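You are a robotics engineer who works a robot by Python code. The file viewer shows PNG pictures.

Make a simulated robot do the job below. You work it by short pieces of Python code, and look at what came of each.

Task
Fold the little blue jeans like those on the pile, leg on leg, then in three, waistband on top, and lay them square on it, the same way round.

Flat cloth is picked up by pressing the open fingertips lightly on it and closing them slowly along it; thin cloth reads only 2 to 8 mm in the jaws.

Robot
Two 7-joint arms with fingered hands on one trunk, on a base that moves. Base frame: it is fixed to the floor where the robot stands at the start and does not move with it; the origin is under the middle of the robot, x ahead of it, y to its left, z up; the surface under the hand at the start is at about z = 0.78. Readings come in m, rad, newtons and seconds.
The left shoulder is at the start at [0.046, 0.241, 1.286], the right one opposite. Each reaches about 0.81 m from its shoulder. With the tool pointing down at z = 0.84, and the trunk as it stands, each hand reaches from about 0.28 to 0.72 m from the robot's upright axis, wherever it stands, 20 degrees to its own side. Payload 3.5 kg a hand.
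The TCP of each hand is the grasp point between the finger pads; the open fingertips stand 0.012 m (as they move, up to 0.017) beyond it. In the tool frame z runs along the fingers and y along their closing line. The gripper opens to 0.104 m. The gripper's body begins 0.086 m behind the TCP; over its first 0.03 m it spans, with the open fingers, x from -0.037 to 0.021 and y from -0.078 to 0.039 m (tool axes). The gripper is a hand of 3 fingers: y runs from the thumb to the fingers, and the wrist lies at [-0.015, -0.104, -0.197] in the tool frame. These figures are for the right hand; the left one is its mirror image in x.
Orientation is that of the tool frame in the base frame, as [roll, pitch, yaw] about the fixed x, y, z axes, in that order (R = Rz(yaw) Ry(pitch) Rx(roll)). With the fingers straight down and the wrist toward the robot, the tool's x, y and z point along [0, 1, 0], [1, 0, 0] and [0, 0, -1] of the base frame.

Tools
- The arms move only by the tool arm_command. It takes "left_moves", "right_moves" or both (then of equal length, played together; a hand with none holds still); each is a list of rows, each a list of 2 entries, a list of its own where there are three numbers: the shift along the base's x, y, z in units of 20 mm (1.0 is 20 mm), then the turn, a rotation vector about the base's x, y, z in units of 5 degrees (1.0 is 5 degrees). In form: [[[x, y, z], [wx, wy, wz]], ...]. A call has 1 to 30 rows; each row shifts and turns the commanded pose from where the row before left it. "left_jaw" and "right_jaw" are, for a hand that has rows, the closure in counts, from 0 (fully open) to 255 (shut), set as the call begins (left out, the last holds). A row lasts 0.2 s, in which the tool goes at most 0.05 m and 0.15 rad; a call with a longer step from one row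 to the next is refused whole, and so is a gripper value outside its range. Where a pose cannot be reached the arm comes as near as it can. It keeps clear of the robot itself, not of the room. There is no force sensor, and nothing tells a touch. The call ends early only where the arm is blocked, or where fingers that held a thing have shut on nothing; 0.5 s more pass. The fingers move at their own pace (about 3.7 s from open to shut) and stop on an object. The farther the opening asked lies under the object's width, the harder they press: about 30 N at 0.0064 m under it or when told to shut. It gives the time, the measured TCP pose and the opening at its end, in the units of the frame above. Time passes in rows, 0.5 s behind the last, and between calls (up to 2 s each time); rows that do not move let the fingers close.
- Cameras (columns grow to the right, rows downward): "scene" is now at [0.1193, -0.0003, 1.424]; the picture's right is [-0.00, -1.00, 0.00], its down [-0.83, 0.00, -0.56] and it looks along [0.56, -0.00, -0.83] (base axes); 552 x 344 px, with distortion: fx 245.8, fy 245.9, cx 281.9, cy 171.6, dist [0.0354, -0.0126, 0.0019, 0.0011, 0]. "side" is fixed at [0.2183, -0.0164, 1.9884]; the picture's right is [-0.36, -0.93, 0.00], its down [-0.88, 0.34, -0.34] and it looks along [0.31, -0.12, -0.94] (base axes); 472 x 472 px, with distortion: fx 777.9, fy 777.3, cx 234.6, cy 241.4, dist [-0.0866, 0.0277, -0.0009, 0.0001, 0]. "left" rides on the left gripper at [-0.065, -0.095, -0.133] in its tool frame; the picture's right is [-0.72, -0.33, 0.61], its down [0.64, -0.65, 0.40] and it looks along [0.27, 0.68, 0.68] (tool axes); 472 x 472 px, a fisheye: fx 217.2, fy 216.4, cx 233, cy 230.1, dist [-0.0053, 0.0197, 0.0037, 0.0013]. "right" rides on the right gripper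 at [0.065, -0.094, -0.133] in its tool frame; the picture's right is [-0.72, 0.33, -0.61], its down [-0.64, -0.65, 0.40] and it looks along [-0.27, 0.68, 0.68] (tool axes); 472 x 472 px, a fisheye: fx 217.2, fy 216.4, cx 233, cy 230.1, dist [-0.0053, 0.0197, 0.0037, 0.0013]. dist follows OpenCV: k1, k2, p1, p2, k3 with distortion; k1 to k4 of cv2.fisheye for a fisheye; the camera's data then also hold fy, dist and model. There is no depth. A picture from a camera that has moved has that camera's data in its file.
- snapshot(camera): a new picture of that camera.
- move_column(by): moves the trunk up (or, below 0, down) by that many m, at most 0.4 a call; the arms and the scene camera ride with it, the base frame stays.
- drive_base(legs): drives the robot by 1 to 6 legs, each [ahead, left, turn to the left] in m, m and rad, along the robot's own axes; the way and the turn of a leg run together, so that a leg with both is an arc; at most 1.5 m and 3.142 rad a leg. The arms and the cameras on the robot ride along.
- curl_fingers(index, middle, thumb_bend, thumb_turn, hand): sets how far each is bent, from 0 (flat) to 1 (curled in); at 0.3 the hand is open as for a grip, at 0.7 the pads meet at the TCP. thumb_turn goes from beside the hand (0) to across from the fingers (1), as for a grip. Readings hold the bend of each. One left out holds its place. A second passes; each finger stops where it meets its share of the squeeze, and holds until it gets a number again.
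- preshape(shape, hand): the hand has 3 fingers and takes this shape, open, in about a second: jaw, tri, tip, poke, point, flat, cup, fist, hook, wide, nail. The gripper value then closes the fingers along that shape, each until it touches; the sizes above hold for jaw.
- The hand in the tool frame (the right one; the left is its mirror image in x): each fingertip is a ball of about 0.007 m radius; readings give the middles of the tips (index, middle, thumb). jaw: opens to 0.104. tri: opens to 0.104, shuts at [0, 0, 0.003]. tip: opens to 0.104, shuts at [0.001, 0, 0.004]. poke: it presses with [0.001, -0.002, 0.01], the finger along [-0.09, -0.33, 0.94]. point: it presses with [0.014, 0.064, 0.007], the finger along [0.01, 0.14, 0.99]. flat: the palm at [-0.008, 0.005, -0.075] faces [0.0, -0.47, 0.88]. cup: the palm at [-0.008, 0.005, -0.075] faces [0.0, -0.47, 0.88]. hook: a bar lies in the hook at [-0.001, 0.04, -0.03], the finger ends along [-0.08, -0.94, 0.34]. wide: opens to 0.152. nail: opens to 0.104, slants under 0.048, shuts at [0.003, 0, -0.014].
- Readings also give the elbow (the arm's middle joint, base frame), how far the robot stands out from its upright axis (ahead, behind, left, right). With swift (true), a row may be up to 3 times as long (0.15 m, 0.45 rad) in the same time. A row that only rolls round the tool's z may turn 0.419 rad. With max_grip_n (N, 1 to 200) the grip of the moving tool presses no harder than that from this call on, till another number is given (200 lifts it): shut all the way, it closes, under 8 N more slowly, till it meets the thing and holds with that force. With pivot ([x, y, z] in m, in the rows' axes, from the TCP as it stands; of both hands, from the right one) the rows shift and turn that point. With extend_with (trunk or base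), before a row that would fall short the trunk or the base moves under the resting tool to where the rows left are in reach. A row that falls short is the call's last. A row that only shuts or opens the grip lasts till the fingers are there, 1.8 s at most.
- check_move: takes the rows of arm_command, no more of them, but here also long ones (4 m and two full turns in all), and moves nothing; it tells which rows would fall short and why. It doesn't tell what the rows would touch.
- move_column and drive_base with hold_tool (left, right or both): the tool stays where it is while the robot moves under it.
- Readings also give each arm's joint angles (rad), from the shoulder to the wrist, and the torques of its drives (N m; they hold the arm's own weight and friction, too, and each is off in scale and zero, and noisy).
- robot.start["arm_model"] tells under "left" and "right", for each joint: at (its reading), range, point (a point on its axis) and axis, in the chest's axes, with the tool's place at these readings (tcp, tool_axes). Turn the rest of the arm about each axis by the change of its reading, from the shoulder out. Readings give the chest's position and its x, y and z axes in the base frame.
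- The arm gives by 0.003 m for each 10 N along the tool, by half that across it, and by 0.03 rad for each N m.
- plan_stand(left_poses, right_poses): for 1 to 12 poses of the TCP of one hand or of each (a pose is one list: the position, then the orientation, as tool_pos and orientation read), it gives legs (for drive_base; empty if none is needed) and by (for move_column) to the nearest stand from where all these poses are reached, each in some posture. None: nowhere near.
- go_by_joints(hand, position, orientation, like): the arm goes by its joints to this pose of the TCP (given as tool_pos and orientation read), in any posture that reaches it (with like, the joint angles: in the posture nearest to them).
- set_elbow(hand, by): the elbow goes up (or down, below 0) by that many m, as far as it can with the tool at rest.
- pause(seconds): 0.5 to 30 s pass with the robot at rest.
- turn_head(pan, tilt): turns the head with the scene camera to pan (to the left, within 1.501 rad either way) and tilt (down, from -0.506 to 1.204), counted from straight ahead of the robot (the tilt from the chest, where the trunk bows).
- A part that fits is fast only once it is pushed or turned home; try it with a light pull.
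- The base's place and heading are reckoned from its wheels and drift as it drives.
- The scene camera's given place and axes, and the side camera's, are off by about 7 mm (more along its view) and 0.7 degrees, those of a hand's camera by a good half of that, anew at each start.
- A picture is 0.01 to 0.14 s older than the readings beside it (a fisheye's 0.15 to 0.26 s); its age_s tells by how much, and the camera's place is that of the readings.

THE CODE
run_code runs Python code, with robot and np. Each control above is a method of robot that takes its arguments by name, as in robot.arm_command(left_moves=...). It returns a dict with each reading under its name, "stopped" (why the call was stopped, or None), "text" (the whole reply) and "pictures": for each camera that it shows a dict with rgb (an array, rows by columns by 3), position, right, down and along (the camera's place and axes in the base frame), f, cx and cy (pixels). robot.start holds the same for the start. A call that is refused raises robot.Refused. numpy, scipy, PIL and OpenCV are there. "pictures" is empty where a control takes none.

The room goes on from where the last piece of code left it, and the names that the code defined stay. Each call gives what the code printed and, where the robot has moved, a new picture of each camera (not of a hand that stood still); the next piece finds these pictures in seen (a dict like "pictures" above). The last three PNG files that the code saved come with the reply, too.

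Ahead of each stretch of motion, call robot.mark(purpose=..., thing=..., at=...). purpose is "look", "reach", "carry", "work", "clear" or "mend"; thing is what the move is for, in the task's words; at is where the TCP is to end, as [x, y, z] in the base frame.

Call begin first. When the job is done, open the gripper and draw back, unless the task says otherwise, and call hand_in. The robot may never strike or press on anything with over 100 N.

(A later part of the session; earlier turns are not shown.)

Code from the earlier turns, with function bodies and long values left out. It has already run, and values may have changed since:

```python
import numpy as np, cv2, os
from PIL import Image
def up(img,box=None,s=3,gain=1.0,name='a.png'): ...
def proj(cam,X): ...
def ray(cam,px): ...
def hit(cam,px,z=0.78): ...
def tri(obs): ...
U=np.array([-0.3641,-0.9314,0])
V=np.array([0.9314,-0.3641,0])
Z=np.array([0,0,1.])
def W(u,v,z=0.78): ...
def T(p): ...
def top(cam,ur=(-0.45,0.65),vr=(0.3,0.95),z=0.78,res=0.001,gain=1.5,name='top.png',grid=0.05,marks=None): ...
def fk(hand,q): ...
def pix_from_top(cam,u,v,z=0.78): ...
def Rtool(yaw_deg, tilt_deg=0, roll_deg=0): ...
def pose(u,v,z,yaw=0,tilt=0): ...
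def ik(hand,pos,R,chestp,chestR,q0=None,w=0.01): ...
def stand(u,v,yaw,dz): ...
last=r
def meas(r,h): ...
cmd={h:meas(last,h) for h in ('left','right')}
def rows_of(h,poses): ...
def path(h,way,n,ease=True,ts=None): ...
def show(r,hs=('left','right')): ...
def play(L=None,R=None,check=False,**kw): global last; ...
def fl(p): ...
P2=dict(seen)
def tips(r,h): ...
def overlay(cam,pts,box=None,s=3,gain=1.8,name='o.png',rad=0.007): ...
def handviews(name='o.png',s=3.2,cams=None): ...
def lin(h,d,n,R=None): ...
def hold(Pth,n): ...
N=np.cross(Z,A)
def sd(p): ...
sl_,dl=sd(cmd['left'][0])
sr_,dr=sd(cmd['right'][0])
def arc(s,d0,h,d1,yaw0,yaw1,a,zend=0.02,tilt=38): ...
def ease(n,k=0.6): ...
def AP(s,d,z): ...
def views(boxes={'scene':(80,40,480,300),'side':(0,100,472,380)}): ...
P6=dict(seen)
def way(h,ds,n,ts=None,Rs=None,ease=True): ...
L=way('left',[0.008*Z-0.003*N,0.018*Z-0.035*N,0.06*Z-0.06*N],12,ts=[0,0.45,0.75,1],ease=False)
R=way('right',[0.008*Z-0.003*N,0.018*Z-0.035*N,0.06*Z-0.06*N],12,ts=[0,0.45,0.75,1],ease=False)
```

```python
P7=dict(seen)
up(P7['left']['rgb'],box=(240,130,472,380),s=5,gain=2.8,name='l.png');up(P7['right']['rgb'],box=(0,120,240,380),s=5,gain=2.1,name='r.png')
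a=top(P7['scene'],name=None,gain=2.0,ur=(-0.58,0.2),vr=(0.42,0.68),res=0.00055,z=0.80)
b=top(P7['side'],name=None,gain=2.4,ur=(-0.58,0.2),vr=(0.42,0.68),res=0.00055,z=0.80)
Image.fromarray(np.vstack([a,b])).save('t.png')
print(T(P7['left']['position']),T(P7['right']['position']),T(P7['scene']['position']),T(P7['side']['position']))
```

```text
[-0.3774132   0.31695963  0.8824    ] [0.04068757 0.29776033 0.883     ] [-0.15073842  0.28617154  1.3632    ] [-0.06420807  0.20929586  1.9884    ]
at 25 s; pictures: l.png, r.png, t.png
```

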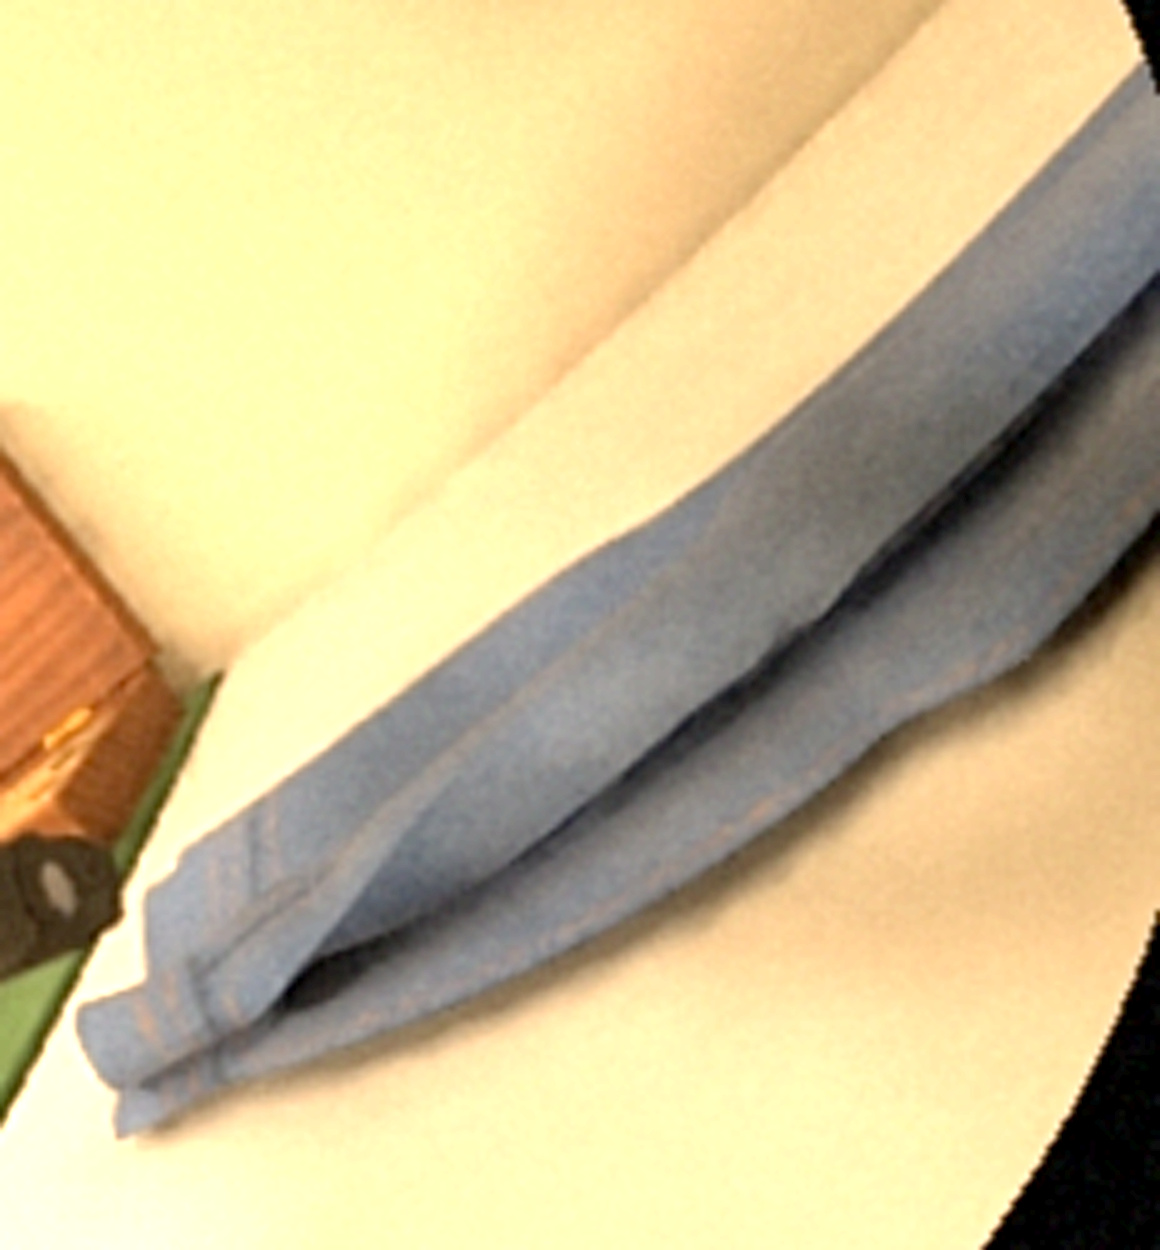

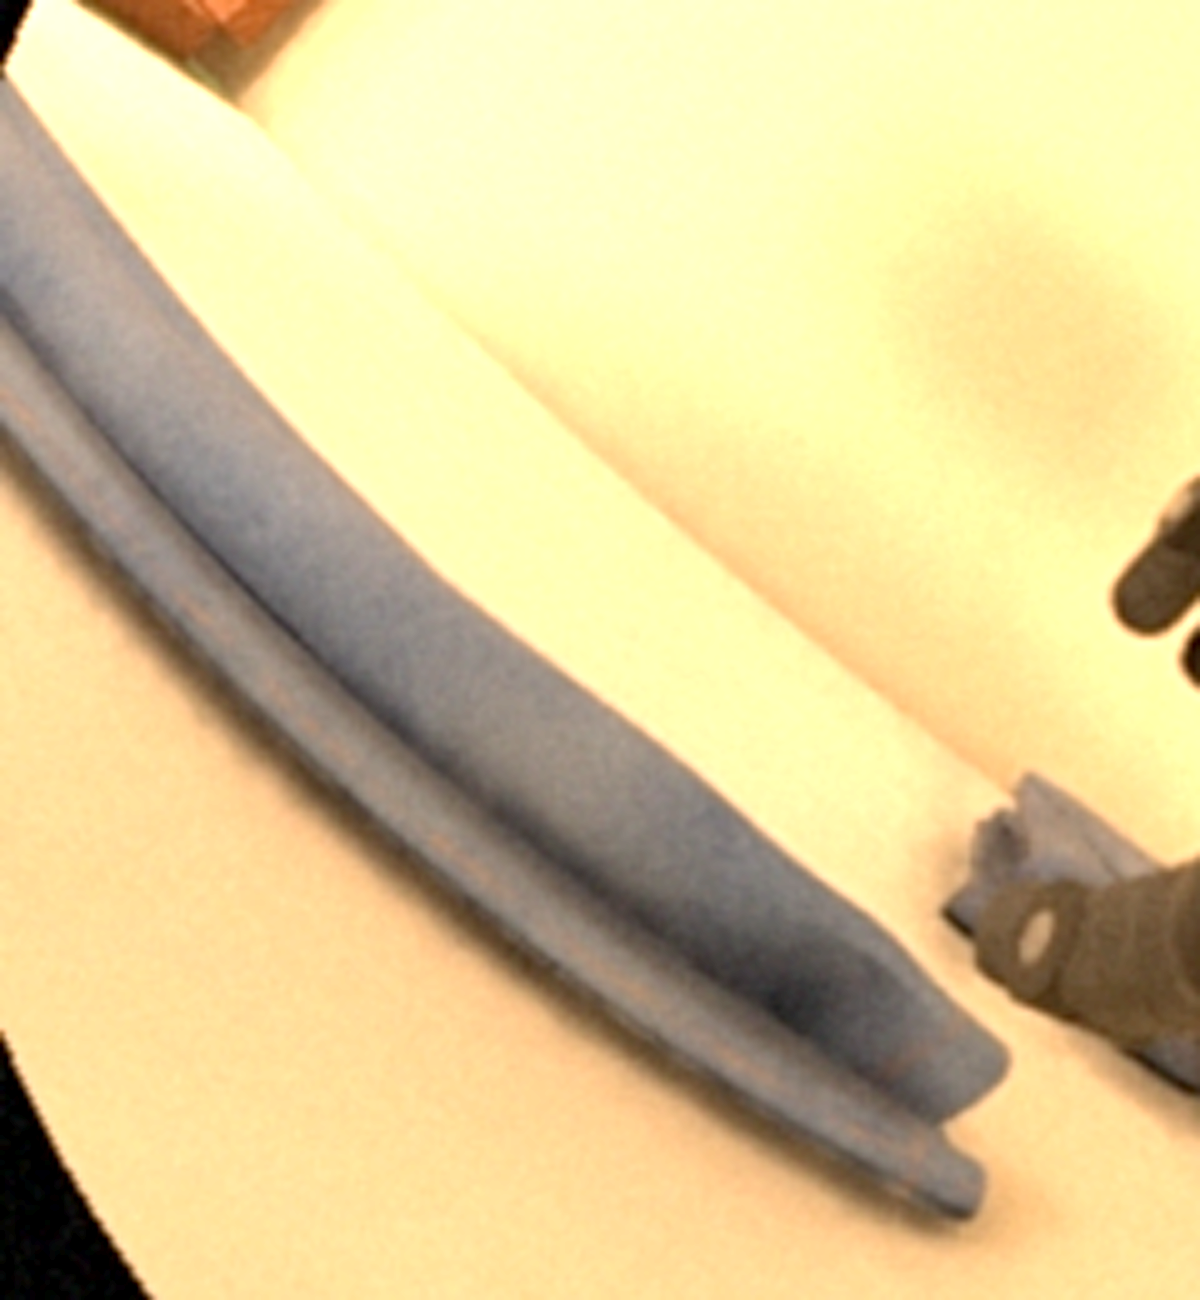

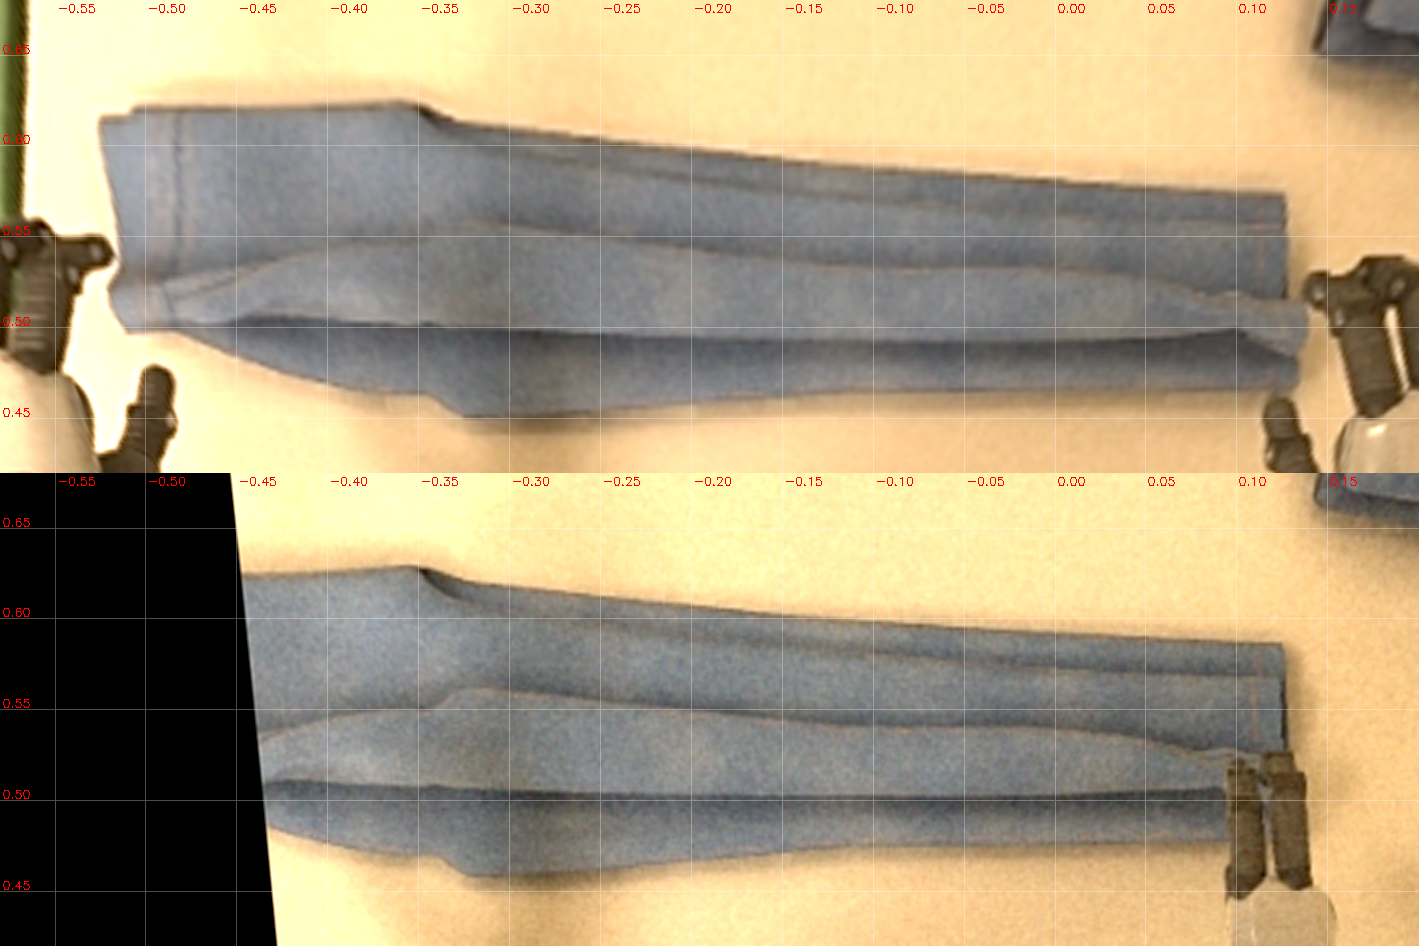

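```python
def hitv(cam,px,v):
    d=ray(cam,px); p=np.array(cam['position']); return T(p+d*(v-p@V)/(d@V))
f=lambda x,y:(240+x/5-.5,130+y/5-.5)
for n,px,v in [('hip tip',f(760,452),0.552),('flap -0.4',f(560,665),0.544),('fold far',f(420,688),0.62),('flap -0.25',f(1000,220),0.548),('flap bottom',f(700,710),0.507),('near edge',f(1020,660),0.46),('near edge2',f(600,930),0.478)]:
    print(n,np.round(hitv(P7['left'],px,v),3))
f=lambda x,y:(x/5-.5,120+y/5-.5)
for n,px,v in [('flap',f(50,140),0.54),('flap',f(250,375),0.535),('flap',f(450,580),0.532),('flap',f(680,760),0.53),('flap',f(880,925),0.51),('hemtop',f(1005,1050),0.49),('flap bottom',f(300,640),0.497),('flap bottom',f(700,950),0.497),('near edge bot',f(400,840),0.471),('near hem',f(970,1215),0.472)]:
    print(n,np.round(hitv(P7['right'],px,v),3))
```

```text
hip tip [-0.313  0.552  0.811]
flap -0.4 [-0.377  0.544  0.807]
fold far [-0.412  0.62   0.802]
flap -0.25 [-0.231  0.548  0.81 ]
flap bottom [-0.361  0.507  0.795]
near edge [-0.321  0.46   0.788]
near edge2 [-0.396  0.478  0.787]
flap [-0.206  0.54   0.806]
flap [-0.102  0.535  0.807]
flap [-0.027  0.532  0.808]
flap [0.038 0.53  0.812]
flap [0.091 0.51  0.816]
hemtop [0.121 0.49  0.815]
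flap bottom [-0.036  0.497  0.788]
flap bottom [0.064 0.497 0.793]
near edge bot [0.008 0.471 0.785]
near hem [0.131 0.472 0.788]
at 25 s; pictures: none, as the robot has not moved
```

```python
gl=W(-0.31,0.566,0.83); gr=W(-0.02,0.545,0.83)
robot.mark(purpose='mend',thing='turned-back edge of the top leg',at=fl(gr))
L=path('left',[(W(-0.38,0.53,0.88),Rtool(2,22)),(gl,Rtool(0,0))],11); R=path('right',[(W(0.04,0.52,0.88),Rtool(2,22)),(gr,Rtool(0,0))],11)
Lx=L+[(gl-0.027*Z,Rtool(0,0)),(W(-0.31,0.45,0.808),Rtool(0,0))]; Rx=R+[(gr-0.027*Z,Rtool(0,0)),(W(-0.02,0.45,0.808),Rtool(0,0))]
print(robot.check_move(left_moves=rows_of('left',Lx),right_moves=rows_of('right',Rx))['text'])
for h in ('left','right'):
    r=robot.curl_fingers(index=0.66,middle=0.66,thumb_bend=0.0,hand=h); print(r[h+'_fingertips'],r[h+'_bend'])
```

```text
every row is in reach
left fingertips at the last pose, as now bent (base frame): [[0.56, 0.108, 0.803], [0.566, 0.124, 0.803], [0.502, 0.137, 0.804]]
right fingertips at the last pose, as now bent (base frame): [[0.458, -0.151, 0.803], [0.452, -0.167, 0.803], [0.396, -0.133, 0.804]]
[[-0.0049, 0.0127, 0.0042], [0.0108, 0.0126, 0.0037], [0.0054, -0.0749, -0.0064]] [0.66, 0.66, 0.08, 1.0]
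[[0.0057, 0.012, 0.0038], [-0.011, 0.0124, 0.0044], [-0.0064, -0.0709, -0.0045]] [0.66, 0.66, 0.16, 1.0]
at 27 s; pictures: scene, right, left, side
```

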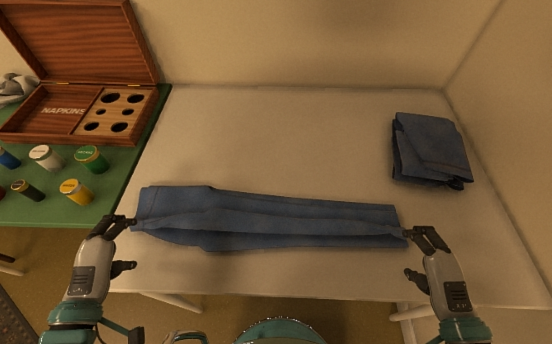

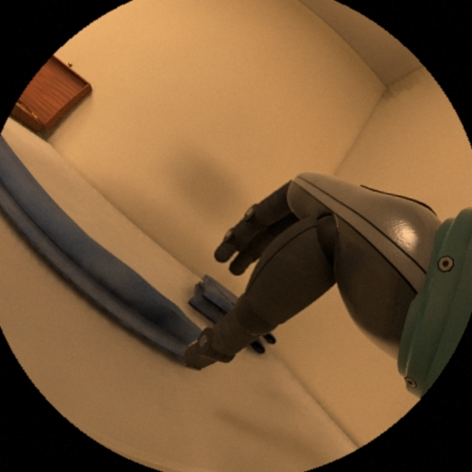

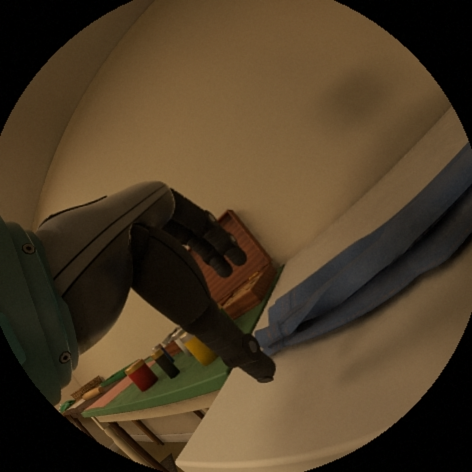

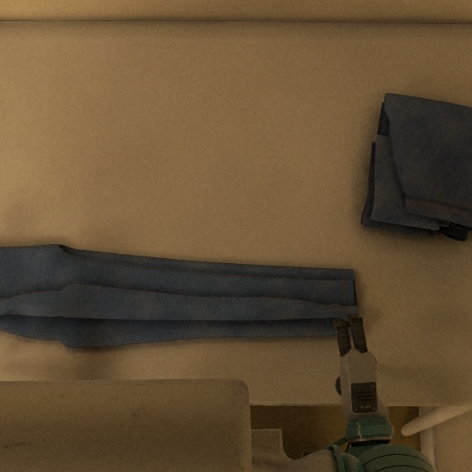

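```python
gl=W(-0.31,0.561,0.803); gr=W(-0.02,0.538,0.803)
L=path('left',[(W(-0.37,0.535,0.875),Rtool(2,20)),(gl+0.03*Z,Rtool(0,0)),(gl,Rtool(0,0))],14)
R=path('right',[(W(0.035,0.515,0.875),Rtool(2,20)),(gr+0.03*Z,Rtool(0,0)),(gr,Rtool(0,0))],14)
r=play(L,R)
handviews();
```

```text
t 30.2 stopped None
left uvz [-0.3101  0.5619  0.8018] err [-0.      0.0009 -0.0012] rot [-0.002  0.005  0.001] w 0.0766 elbow [-0.45  0.22  0.93]
   tips [[-0.3052, 0.5746, 0.7976], [-0.3209, 0.5745, 0.7981], [-0.3149, 0.4855, 0.8093]] tipz [0.0042, 0.0037, -0.0074]
   tq [4.53, -0.15, 1.36, 5.6, -0.19, 0.61, 0.02] q [0.073, 0.239, -0.431, 2.07, -0.093, -1.358, 0.483] bend [0.66, 0.66, 0.0, 1.0]
right uvz [-0.0205  0.5384  0.8018] err [-0.0005  0.0004 -0.0012] rot [-0.002  0.    -0.001] w 0.0728 elbow [0.14 0.21 0.93]
   tips [[-0.0262, 0.5504, 0.798], [-0.0095, 0.5508, 0.7974], [-0.0149, 0.4646, 0.8079]] tipz [0.0038, 0.0044, -0.006]
   tq [5.14, -0.03, 1.11, 5.36, -0.15, 0.51, 0.04] q [0.014, 0.225, -0.506, 2.135, -0.197, -1.395, 0.572] bend [0.66, 0.66, 0.08, 1.0]
at 30 s; pictures: scene, right, left, side, o.png
```

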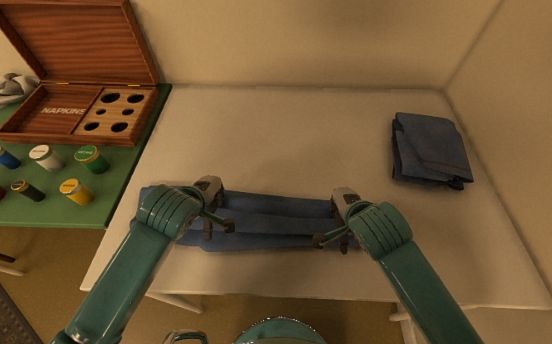

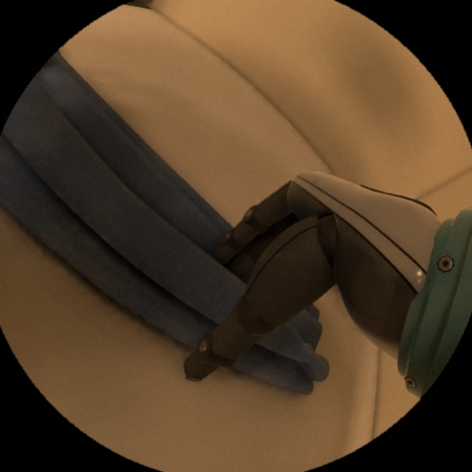

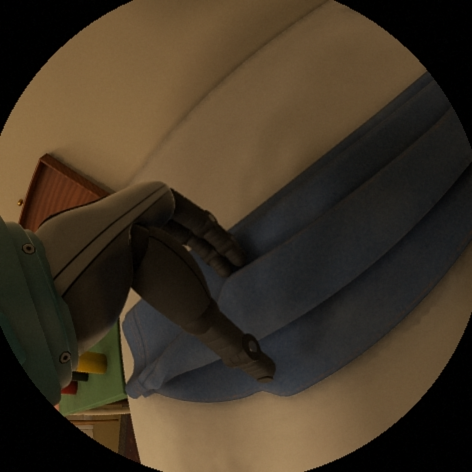

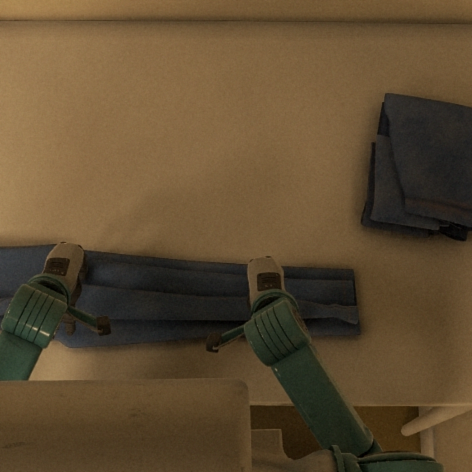

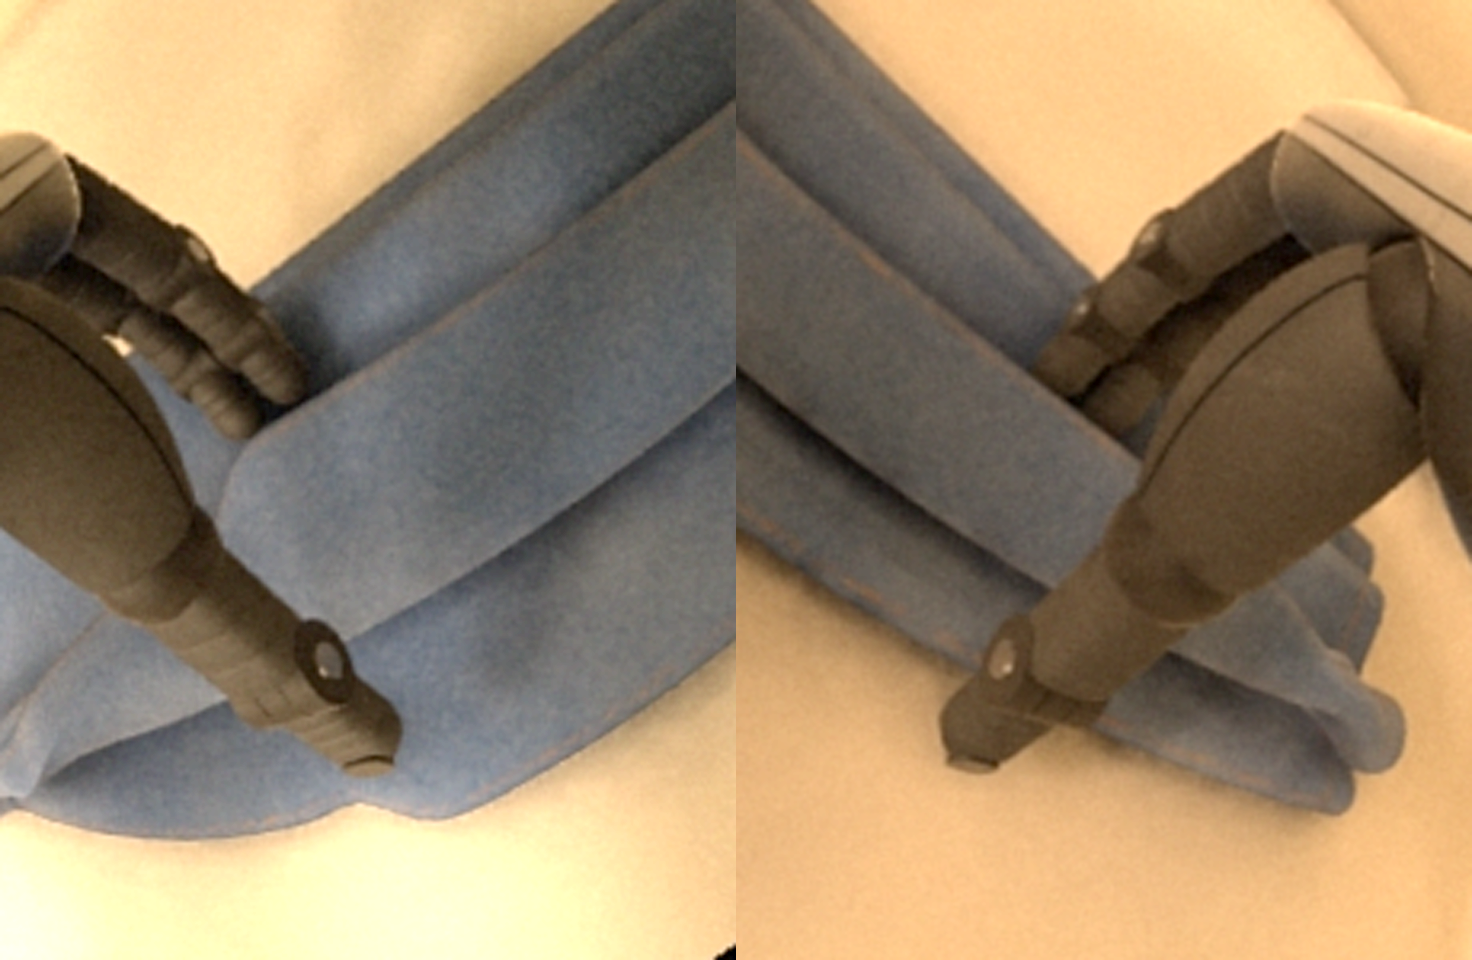

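```python
L=way('left',[-0.055*V+0.001*Z],8); R=way('right',[-0.043*V+0.001*Z],8)
r=play(L,R)
handviews(); c=views({'side':(0,200,472,380)})
```

```text
t 32.2 stopped None
left uvz [-0.3102  0.5068  0.8032] err [-0.0002  0.0007 -0.0008] rot [ 0.     0.005 -0.001] w 0.0766 elbow [-0.46  0.17  0.93]
   tips [[-0.3053, 0.5195, 0.799], [-0.321, 0.5194, 0.7996], [-0.3152, 0.4304, 0.8106]] tipz [0.0042, 0.0037, -0.0074]
   tq [2.55, 1.05, 1.1, 5.45, -0.25, 0.61, 0.06] q [-0.098, 0.276, -0.449, 2.234, -0.164, -1.356, 0.515] bend [0.66, 0.66, 0.0, 1.0]
right uvz [-0.0205  0.4955  0.8032] err [-0.0005  0.0004 -0.0008] rot [-0.     0.    -0.001] w 0.0732 elbow [0.15 0.17 0.93]
   tips [[-0.0262, 0.5075, 0.7994], [-0.0095, 0.5078, 0.7988], [-0.0144, 0.4206, 0.8096]] tipz [0.0038, 0.0044, -0.0064]
   tq [2.54, -0.82, 0.22, 5.63, -0.26, 0.37, 0.06] q [-0.117, 0.251, -0.538, 2.25, -0.272, -1.391, 0.6] bend [0.66, 0.66, 0.07, 1.0]
at 33 s; pictures: scene, right, left, side, o.png, side.png
```

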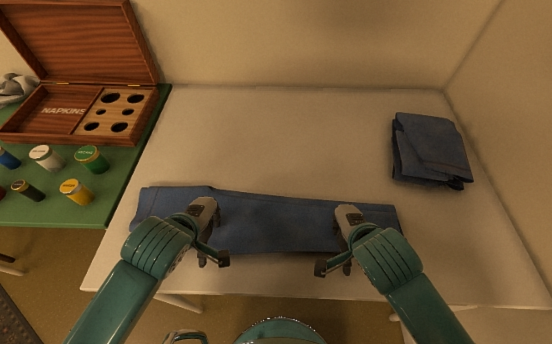

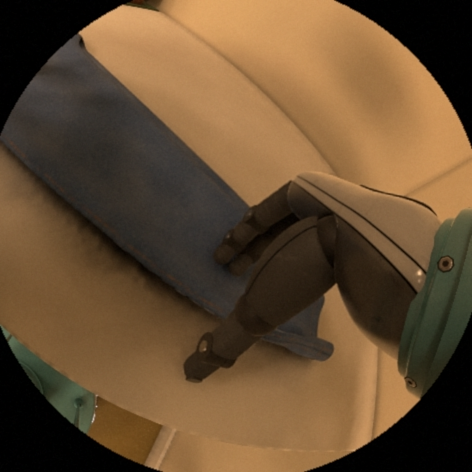

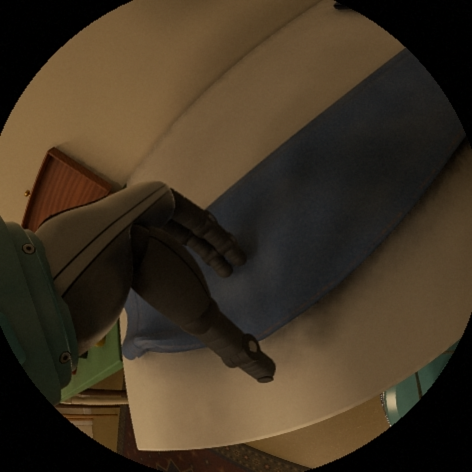

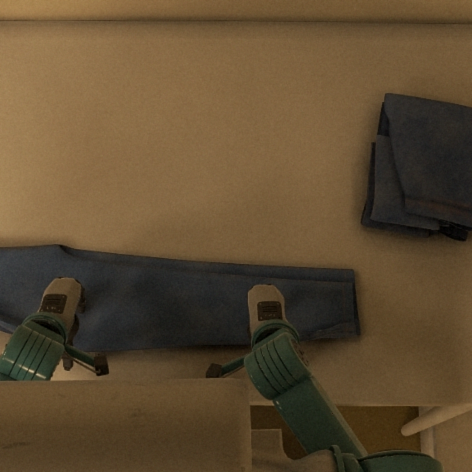

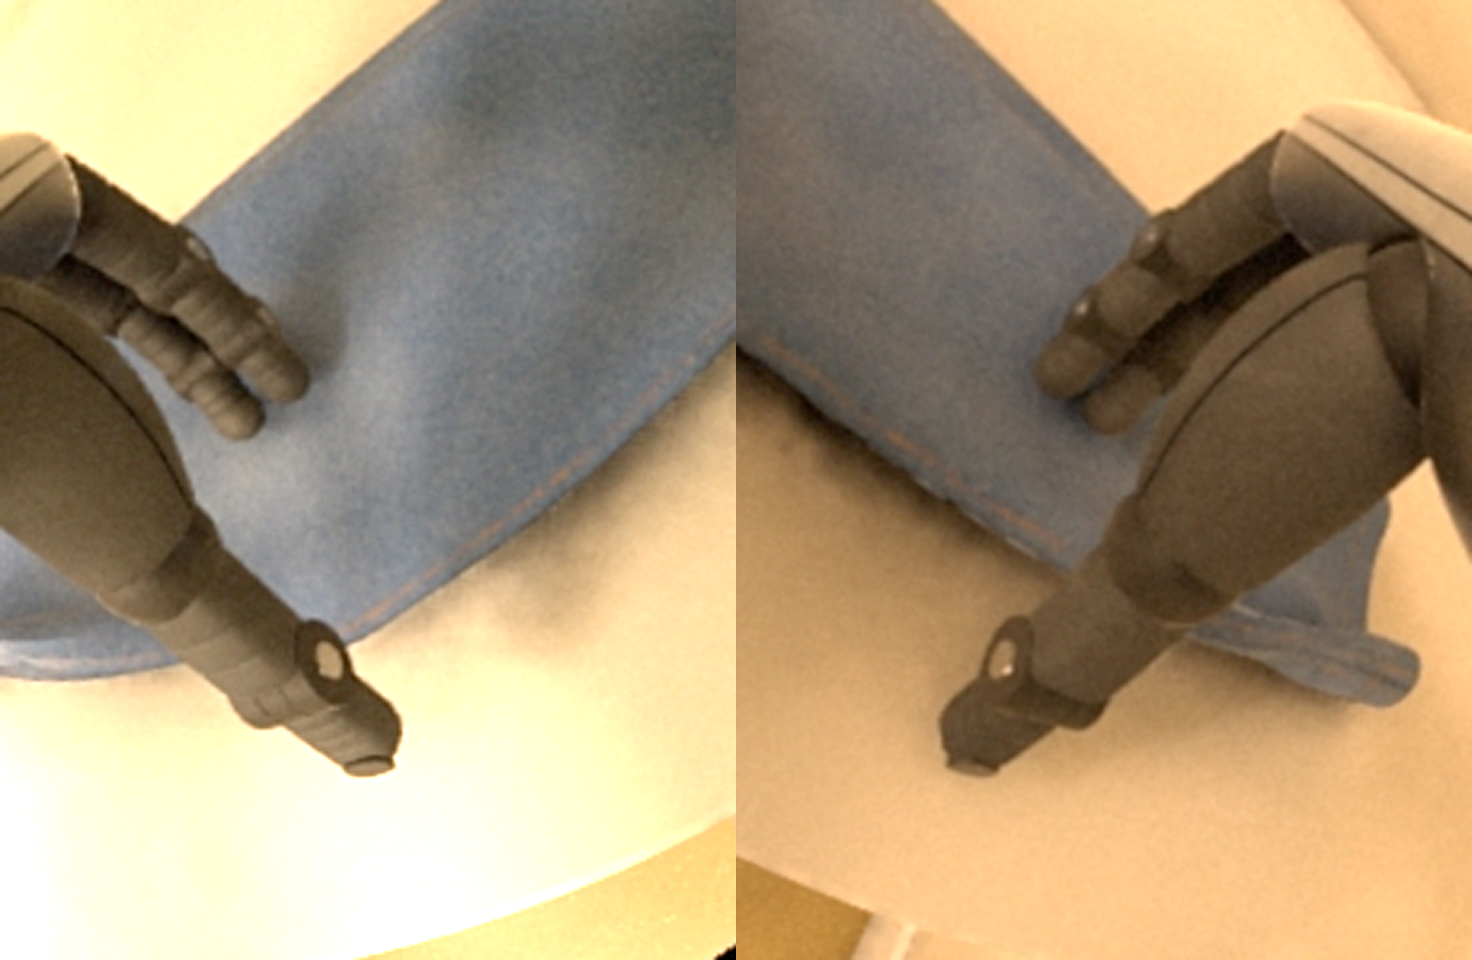

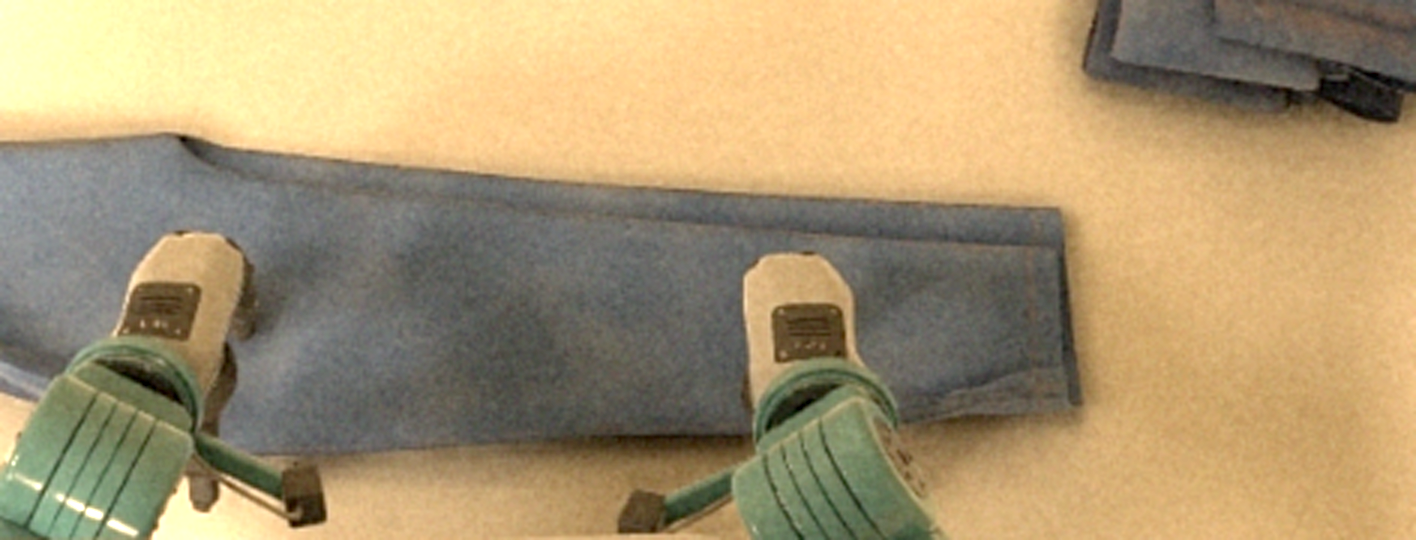

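```python
P8=dict(seen)
L=way('left',[-0.007*Z,-0.007*Z+0.009*V],6,ts=[0,0.35,1],ease=False); R=way('right',[-0.007*Z,-0.007*Z+0.015*V],6,ts=[0,0.35,1],ease=False)
r=play(L,R)
c=robot.snapshot(camera='side')['pictures']['side']
a=top(P8['side'],name=None,gain=2.4,ur=(-0.46,0.2),vr=(0.42,0.66),res=0.0005,z=0.795)
b=top(c,name=None,gain=2.4,ur=(-0.46,0.2),vr=(0.42,0.66),res=0.0005,z=0.795)
Image.fromarray(np.vstack([a,b])).save('t.png')
```

```text
t 34.3 stopped None
left uvz [-0.3102  0.5156  0.7963] err [-0.0002  0.0005 -0.0007] rot [0.    0.005 0.001] w 0.0753 elbow [-0.46  0.17  0.93]
   tips [[-0.304, 0.5268, 0.792], [-0.321, 0.5282, 0.7927], [-0.315, 0.4392, 0.8037]] tipz [0.0043, 0.0037, -0.0074]
   tq [3.28, 0.41, 1.4, 5.02, -0.26, 0.52, 0.02] q [-0.077, 0.269, -0.445, 2.189, -0.157, -1.333, 0.513] bend [0.67, 0.67, 0.0, 1.0]
right uvz [-0.0203  0.5101  0.7966] err [-0.0003  0.0001 -0.0004] rot [-0.002  0.    -0.001] w 0.0725 elbow [0.15 0.18 0.93]
   tips [[-0.0269, 0.5207, 0.7931], [-0.01, 0.5214, 0.7926], [-0.0142, 0.4352, 0.8031]] tipz [0.0035, 0.004, -0.0064]
   tq [4.16, -0.65, 1.04, 4.98, -0.18, 0.5, 0.1] q [-0.077, 0.243, -0.524, 2.192, -0.248, -1.37, 0.593] bend [0.67, 0.67, 0.06, 1.0]
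at 34 s; pictures: scene, right, left, side, t.png
```

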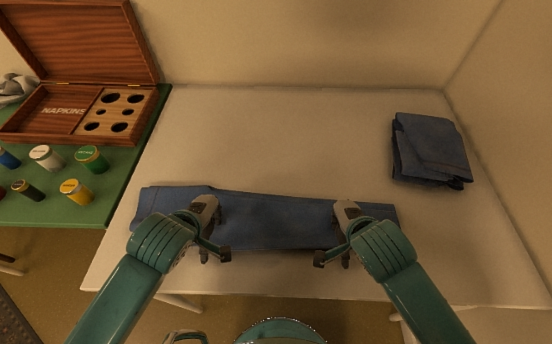

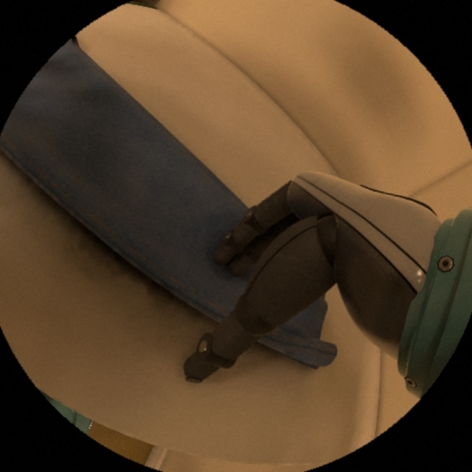

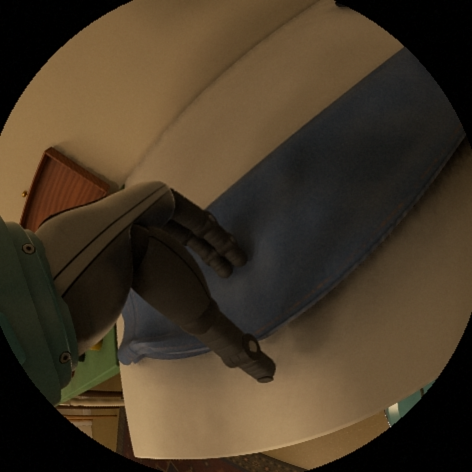

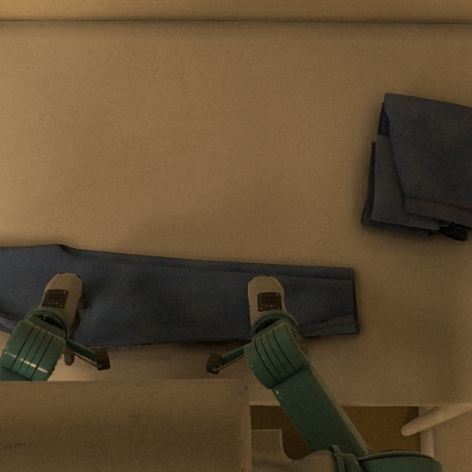

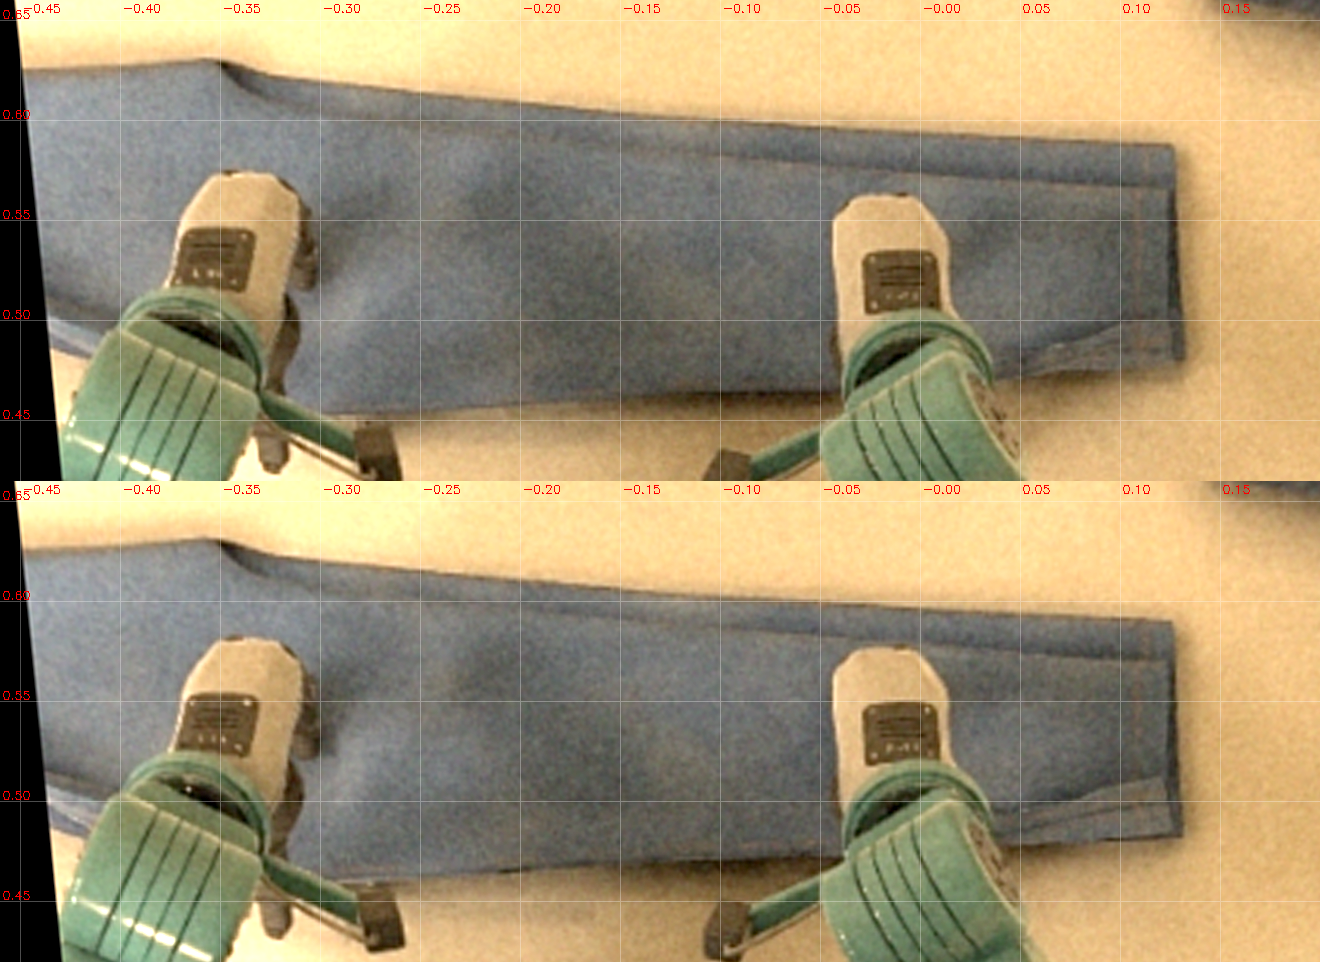

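```python
P9=dict(seen)
for n,o in {'yellow top':[(P7['scene'],(70,185.5)),(P7['left'],(192.5,334))],'green top':[(P7['scene'],(88,152.5)),(P2['left'],(129,394))],'yellow base':[(P7['scene'],(86,198.5)),(P7['left'],(208,357))]}.items():
    X,e=tri(o); print(n,np.round(T(X),3),e)
YR=92.7; YL=-87.3
hr=W(0.115,0.532,0.83); hl=W(-0.497,0.555,0.85)
L=path('left',[(cmd['left'][0]+0.035*Z-0.005*U,Rtool(-3,0)),(W(-0.42,0.54,0.86),Rtool(-50,3)),(hl,Rtool(YL,4))],18)
R=path('right',[(cmd['right'][0]+0.035*Z+0.005*U,Rtool(3,0)),(W(0.06,0.525,0.85),Rtool(55,3)),(hr,Rtool(YR,6))],18)
print(max(np.linalg.norm(x[1]) for x in rows_of('right',R))*np.radians(5),max(np.linalg.norm(x[1]) for x in rows_of('left',L))*np.radians(5))
Lx=L+[(W(-0.497,0.555,0.794),Rtool(YL,8)),(W(-0.29,0.565,0.98),Rtool(YL,0)),(W(-0.09,0.575,0.83),Rtool(YL,-15)),(W(-0.03,0.575,0.83),Rtool(YL,-15))]
Rx=R+[(W(0.115,0.532,0.794),Rtool(YR,8)),(W(-0.06,0.525,0.96),Rtool(YR,0)),(W(-0.23,0.52,0.82),Rtool(YR,-15)),(W(-0.29,0.52,0.82),Rtool(YR,-15))]
print(robot.check_move(left_moves=rows_of('left',Lx))['text']);print(robot.check_move(right_moves=rows_of('right',Rx))['text'])
```

```text
yellow top [-0.668  0.601  0.837] [array([ 4.2, -1.3]), array([-4.2,  1.4])]
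green top [-0.674  0.696  0.838] [array([0.8, 1.2]), array([-2.6, -1.4])]
yellow base [-0.661  0.59   0.787] [array([ 2.1, -0.7]), array([-2.3,  0.8])]
0.12285969090098815 0.11337555169987841
every row is in reach
left fingertips at the last pose, as now bent (base frame): [[0.538, -0.189, 0.823], [0.554, -0.195, 0.822], [0.576, -0.115, 0.857]]
every row is in reach
right fingertips at the last pose, as now bent (base frame): [[0.588, 0.092, 0.812], [0.604, 0.087, 0.812], [0.573, 0.012, 0.845]]
at 34 s; pictures: scene, side
```

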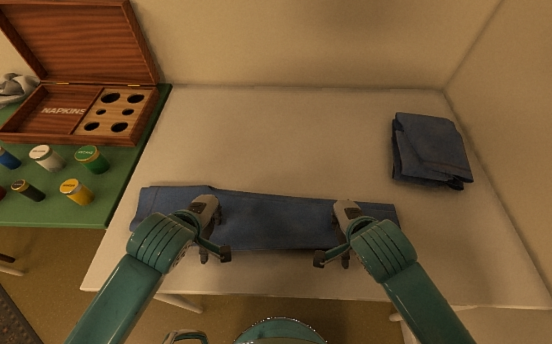

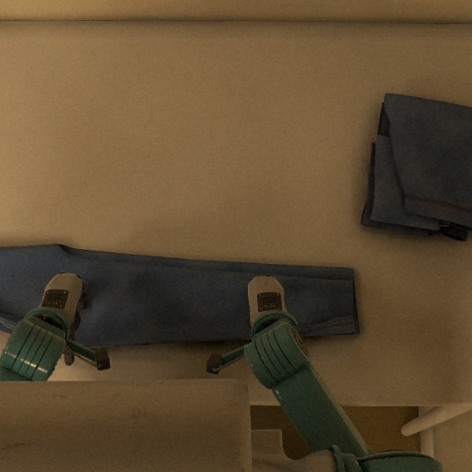

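```python
robot.mark(purpose='reach',thing='hems of the little blue jeans',at=fl(hr-0.036*Z))
r=play(L,R,left_jaw=160,right_jaw=165)
P10=dict((h,robot.snapshot(camera=h)['pictures'][h]) for h in ('left','right','scene','side'))
a=top(P10['left'],ur=(-0.6,-0.3),vr=(0.42,0.68),z=0.792,res=0.00045,gain=2.4,name=None,marks=[T(t) for t in tips(last,'left')])
b=top(P10['right'],ur=(-0.08,0.22),vr=(0.42,0.68),z=0.792,res=0.00045,gain=1.7,name=None,marks=[T(t) for t in tips(last,'right')])
Image.fromarray(np.hstack([a,b])).save('t1.png')
a=overlay(P10['left'],[],box=(130,120,430,470),s=2.4,gain=2.4,name=None)
b=overlay(P10['right'],[],box=(50,120,350,470),s=2.4,gain=1.7,name=None)
Image.fromarray(np.hstack([a,b])).save('o.png')
```

```text
t 38.5 stopped None
left uvz [-0.4972  0.5559  0.8501] err [-0.0002  0.0009  0.0001] rot [ 0.002 -0.002 -0.004] w 0.0397 elbow [-0.62  0.29  1.05]
   tips [[-0.4695, 0.551, 0.8487], [-0.4719, 0.5688, 0.8482], [-0.5245, 0.5543, 0.845]] tipz [0.0033, 0.0038, 0.0031]
   tq [7.9, 7.99, 4.26, 2.9, 0.67, -0.07, 0.0] q [0.429, 0.908, -0.314, 1.492, 1.653, -1.484, -1.442] bend [0.55, 0.55, 0.55, 1.0]
right uvz [0.1146 0.532  0.8293] err [-0.0004  0.     -0.0007] rot [-0.003 -0.005  0.001] w 0.0375 elbow [0.32 0.29 1.04]
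   tips [[0.0899, 0.5249, 0.8277], [0.0889, 0.5418, 0.829], [0.1403, 0.5333, 0.8228]] tipz [0.0041, 0.0028, 0.0039]
   tq [8.38, 7.0, 4.53, 2.99, 0.69, -0.05, 0.03] q [0.347, 0.904, -0.431, 1.698, 1.639, -1.328, -1.34] bend [0.56, 0.56, 0.55, 1.0]
at 38 s; pictures: scene, right, left, side, t1.png, o.png
```

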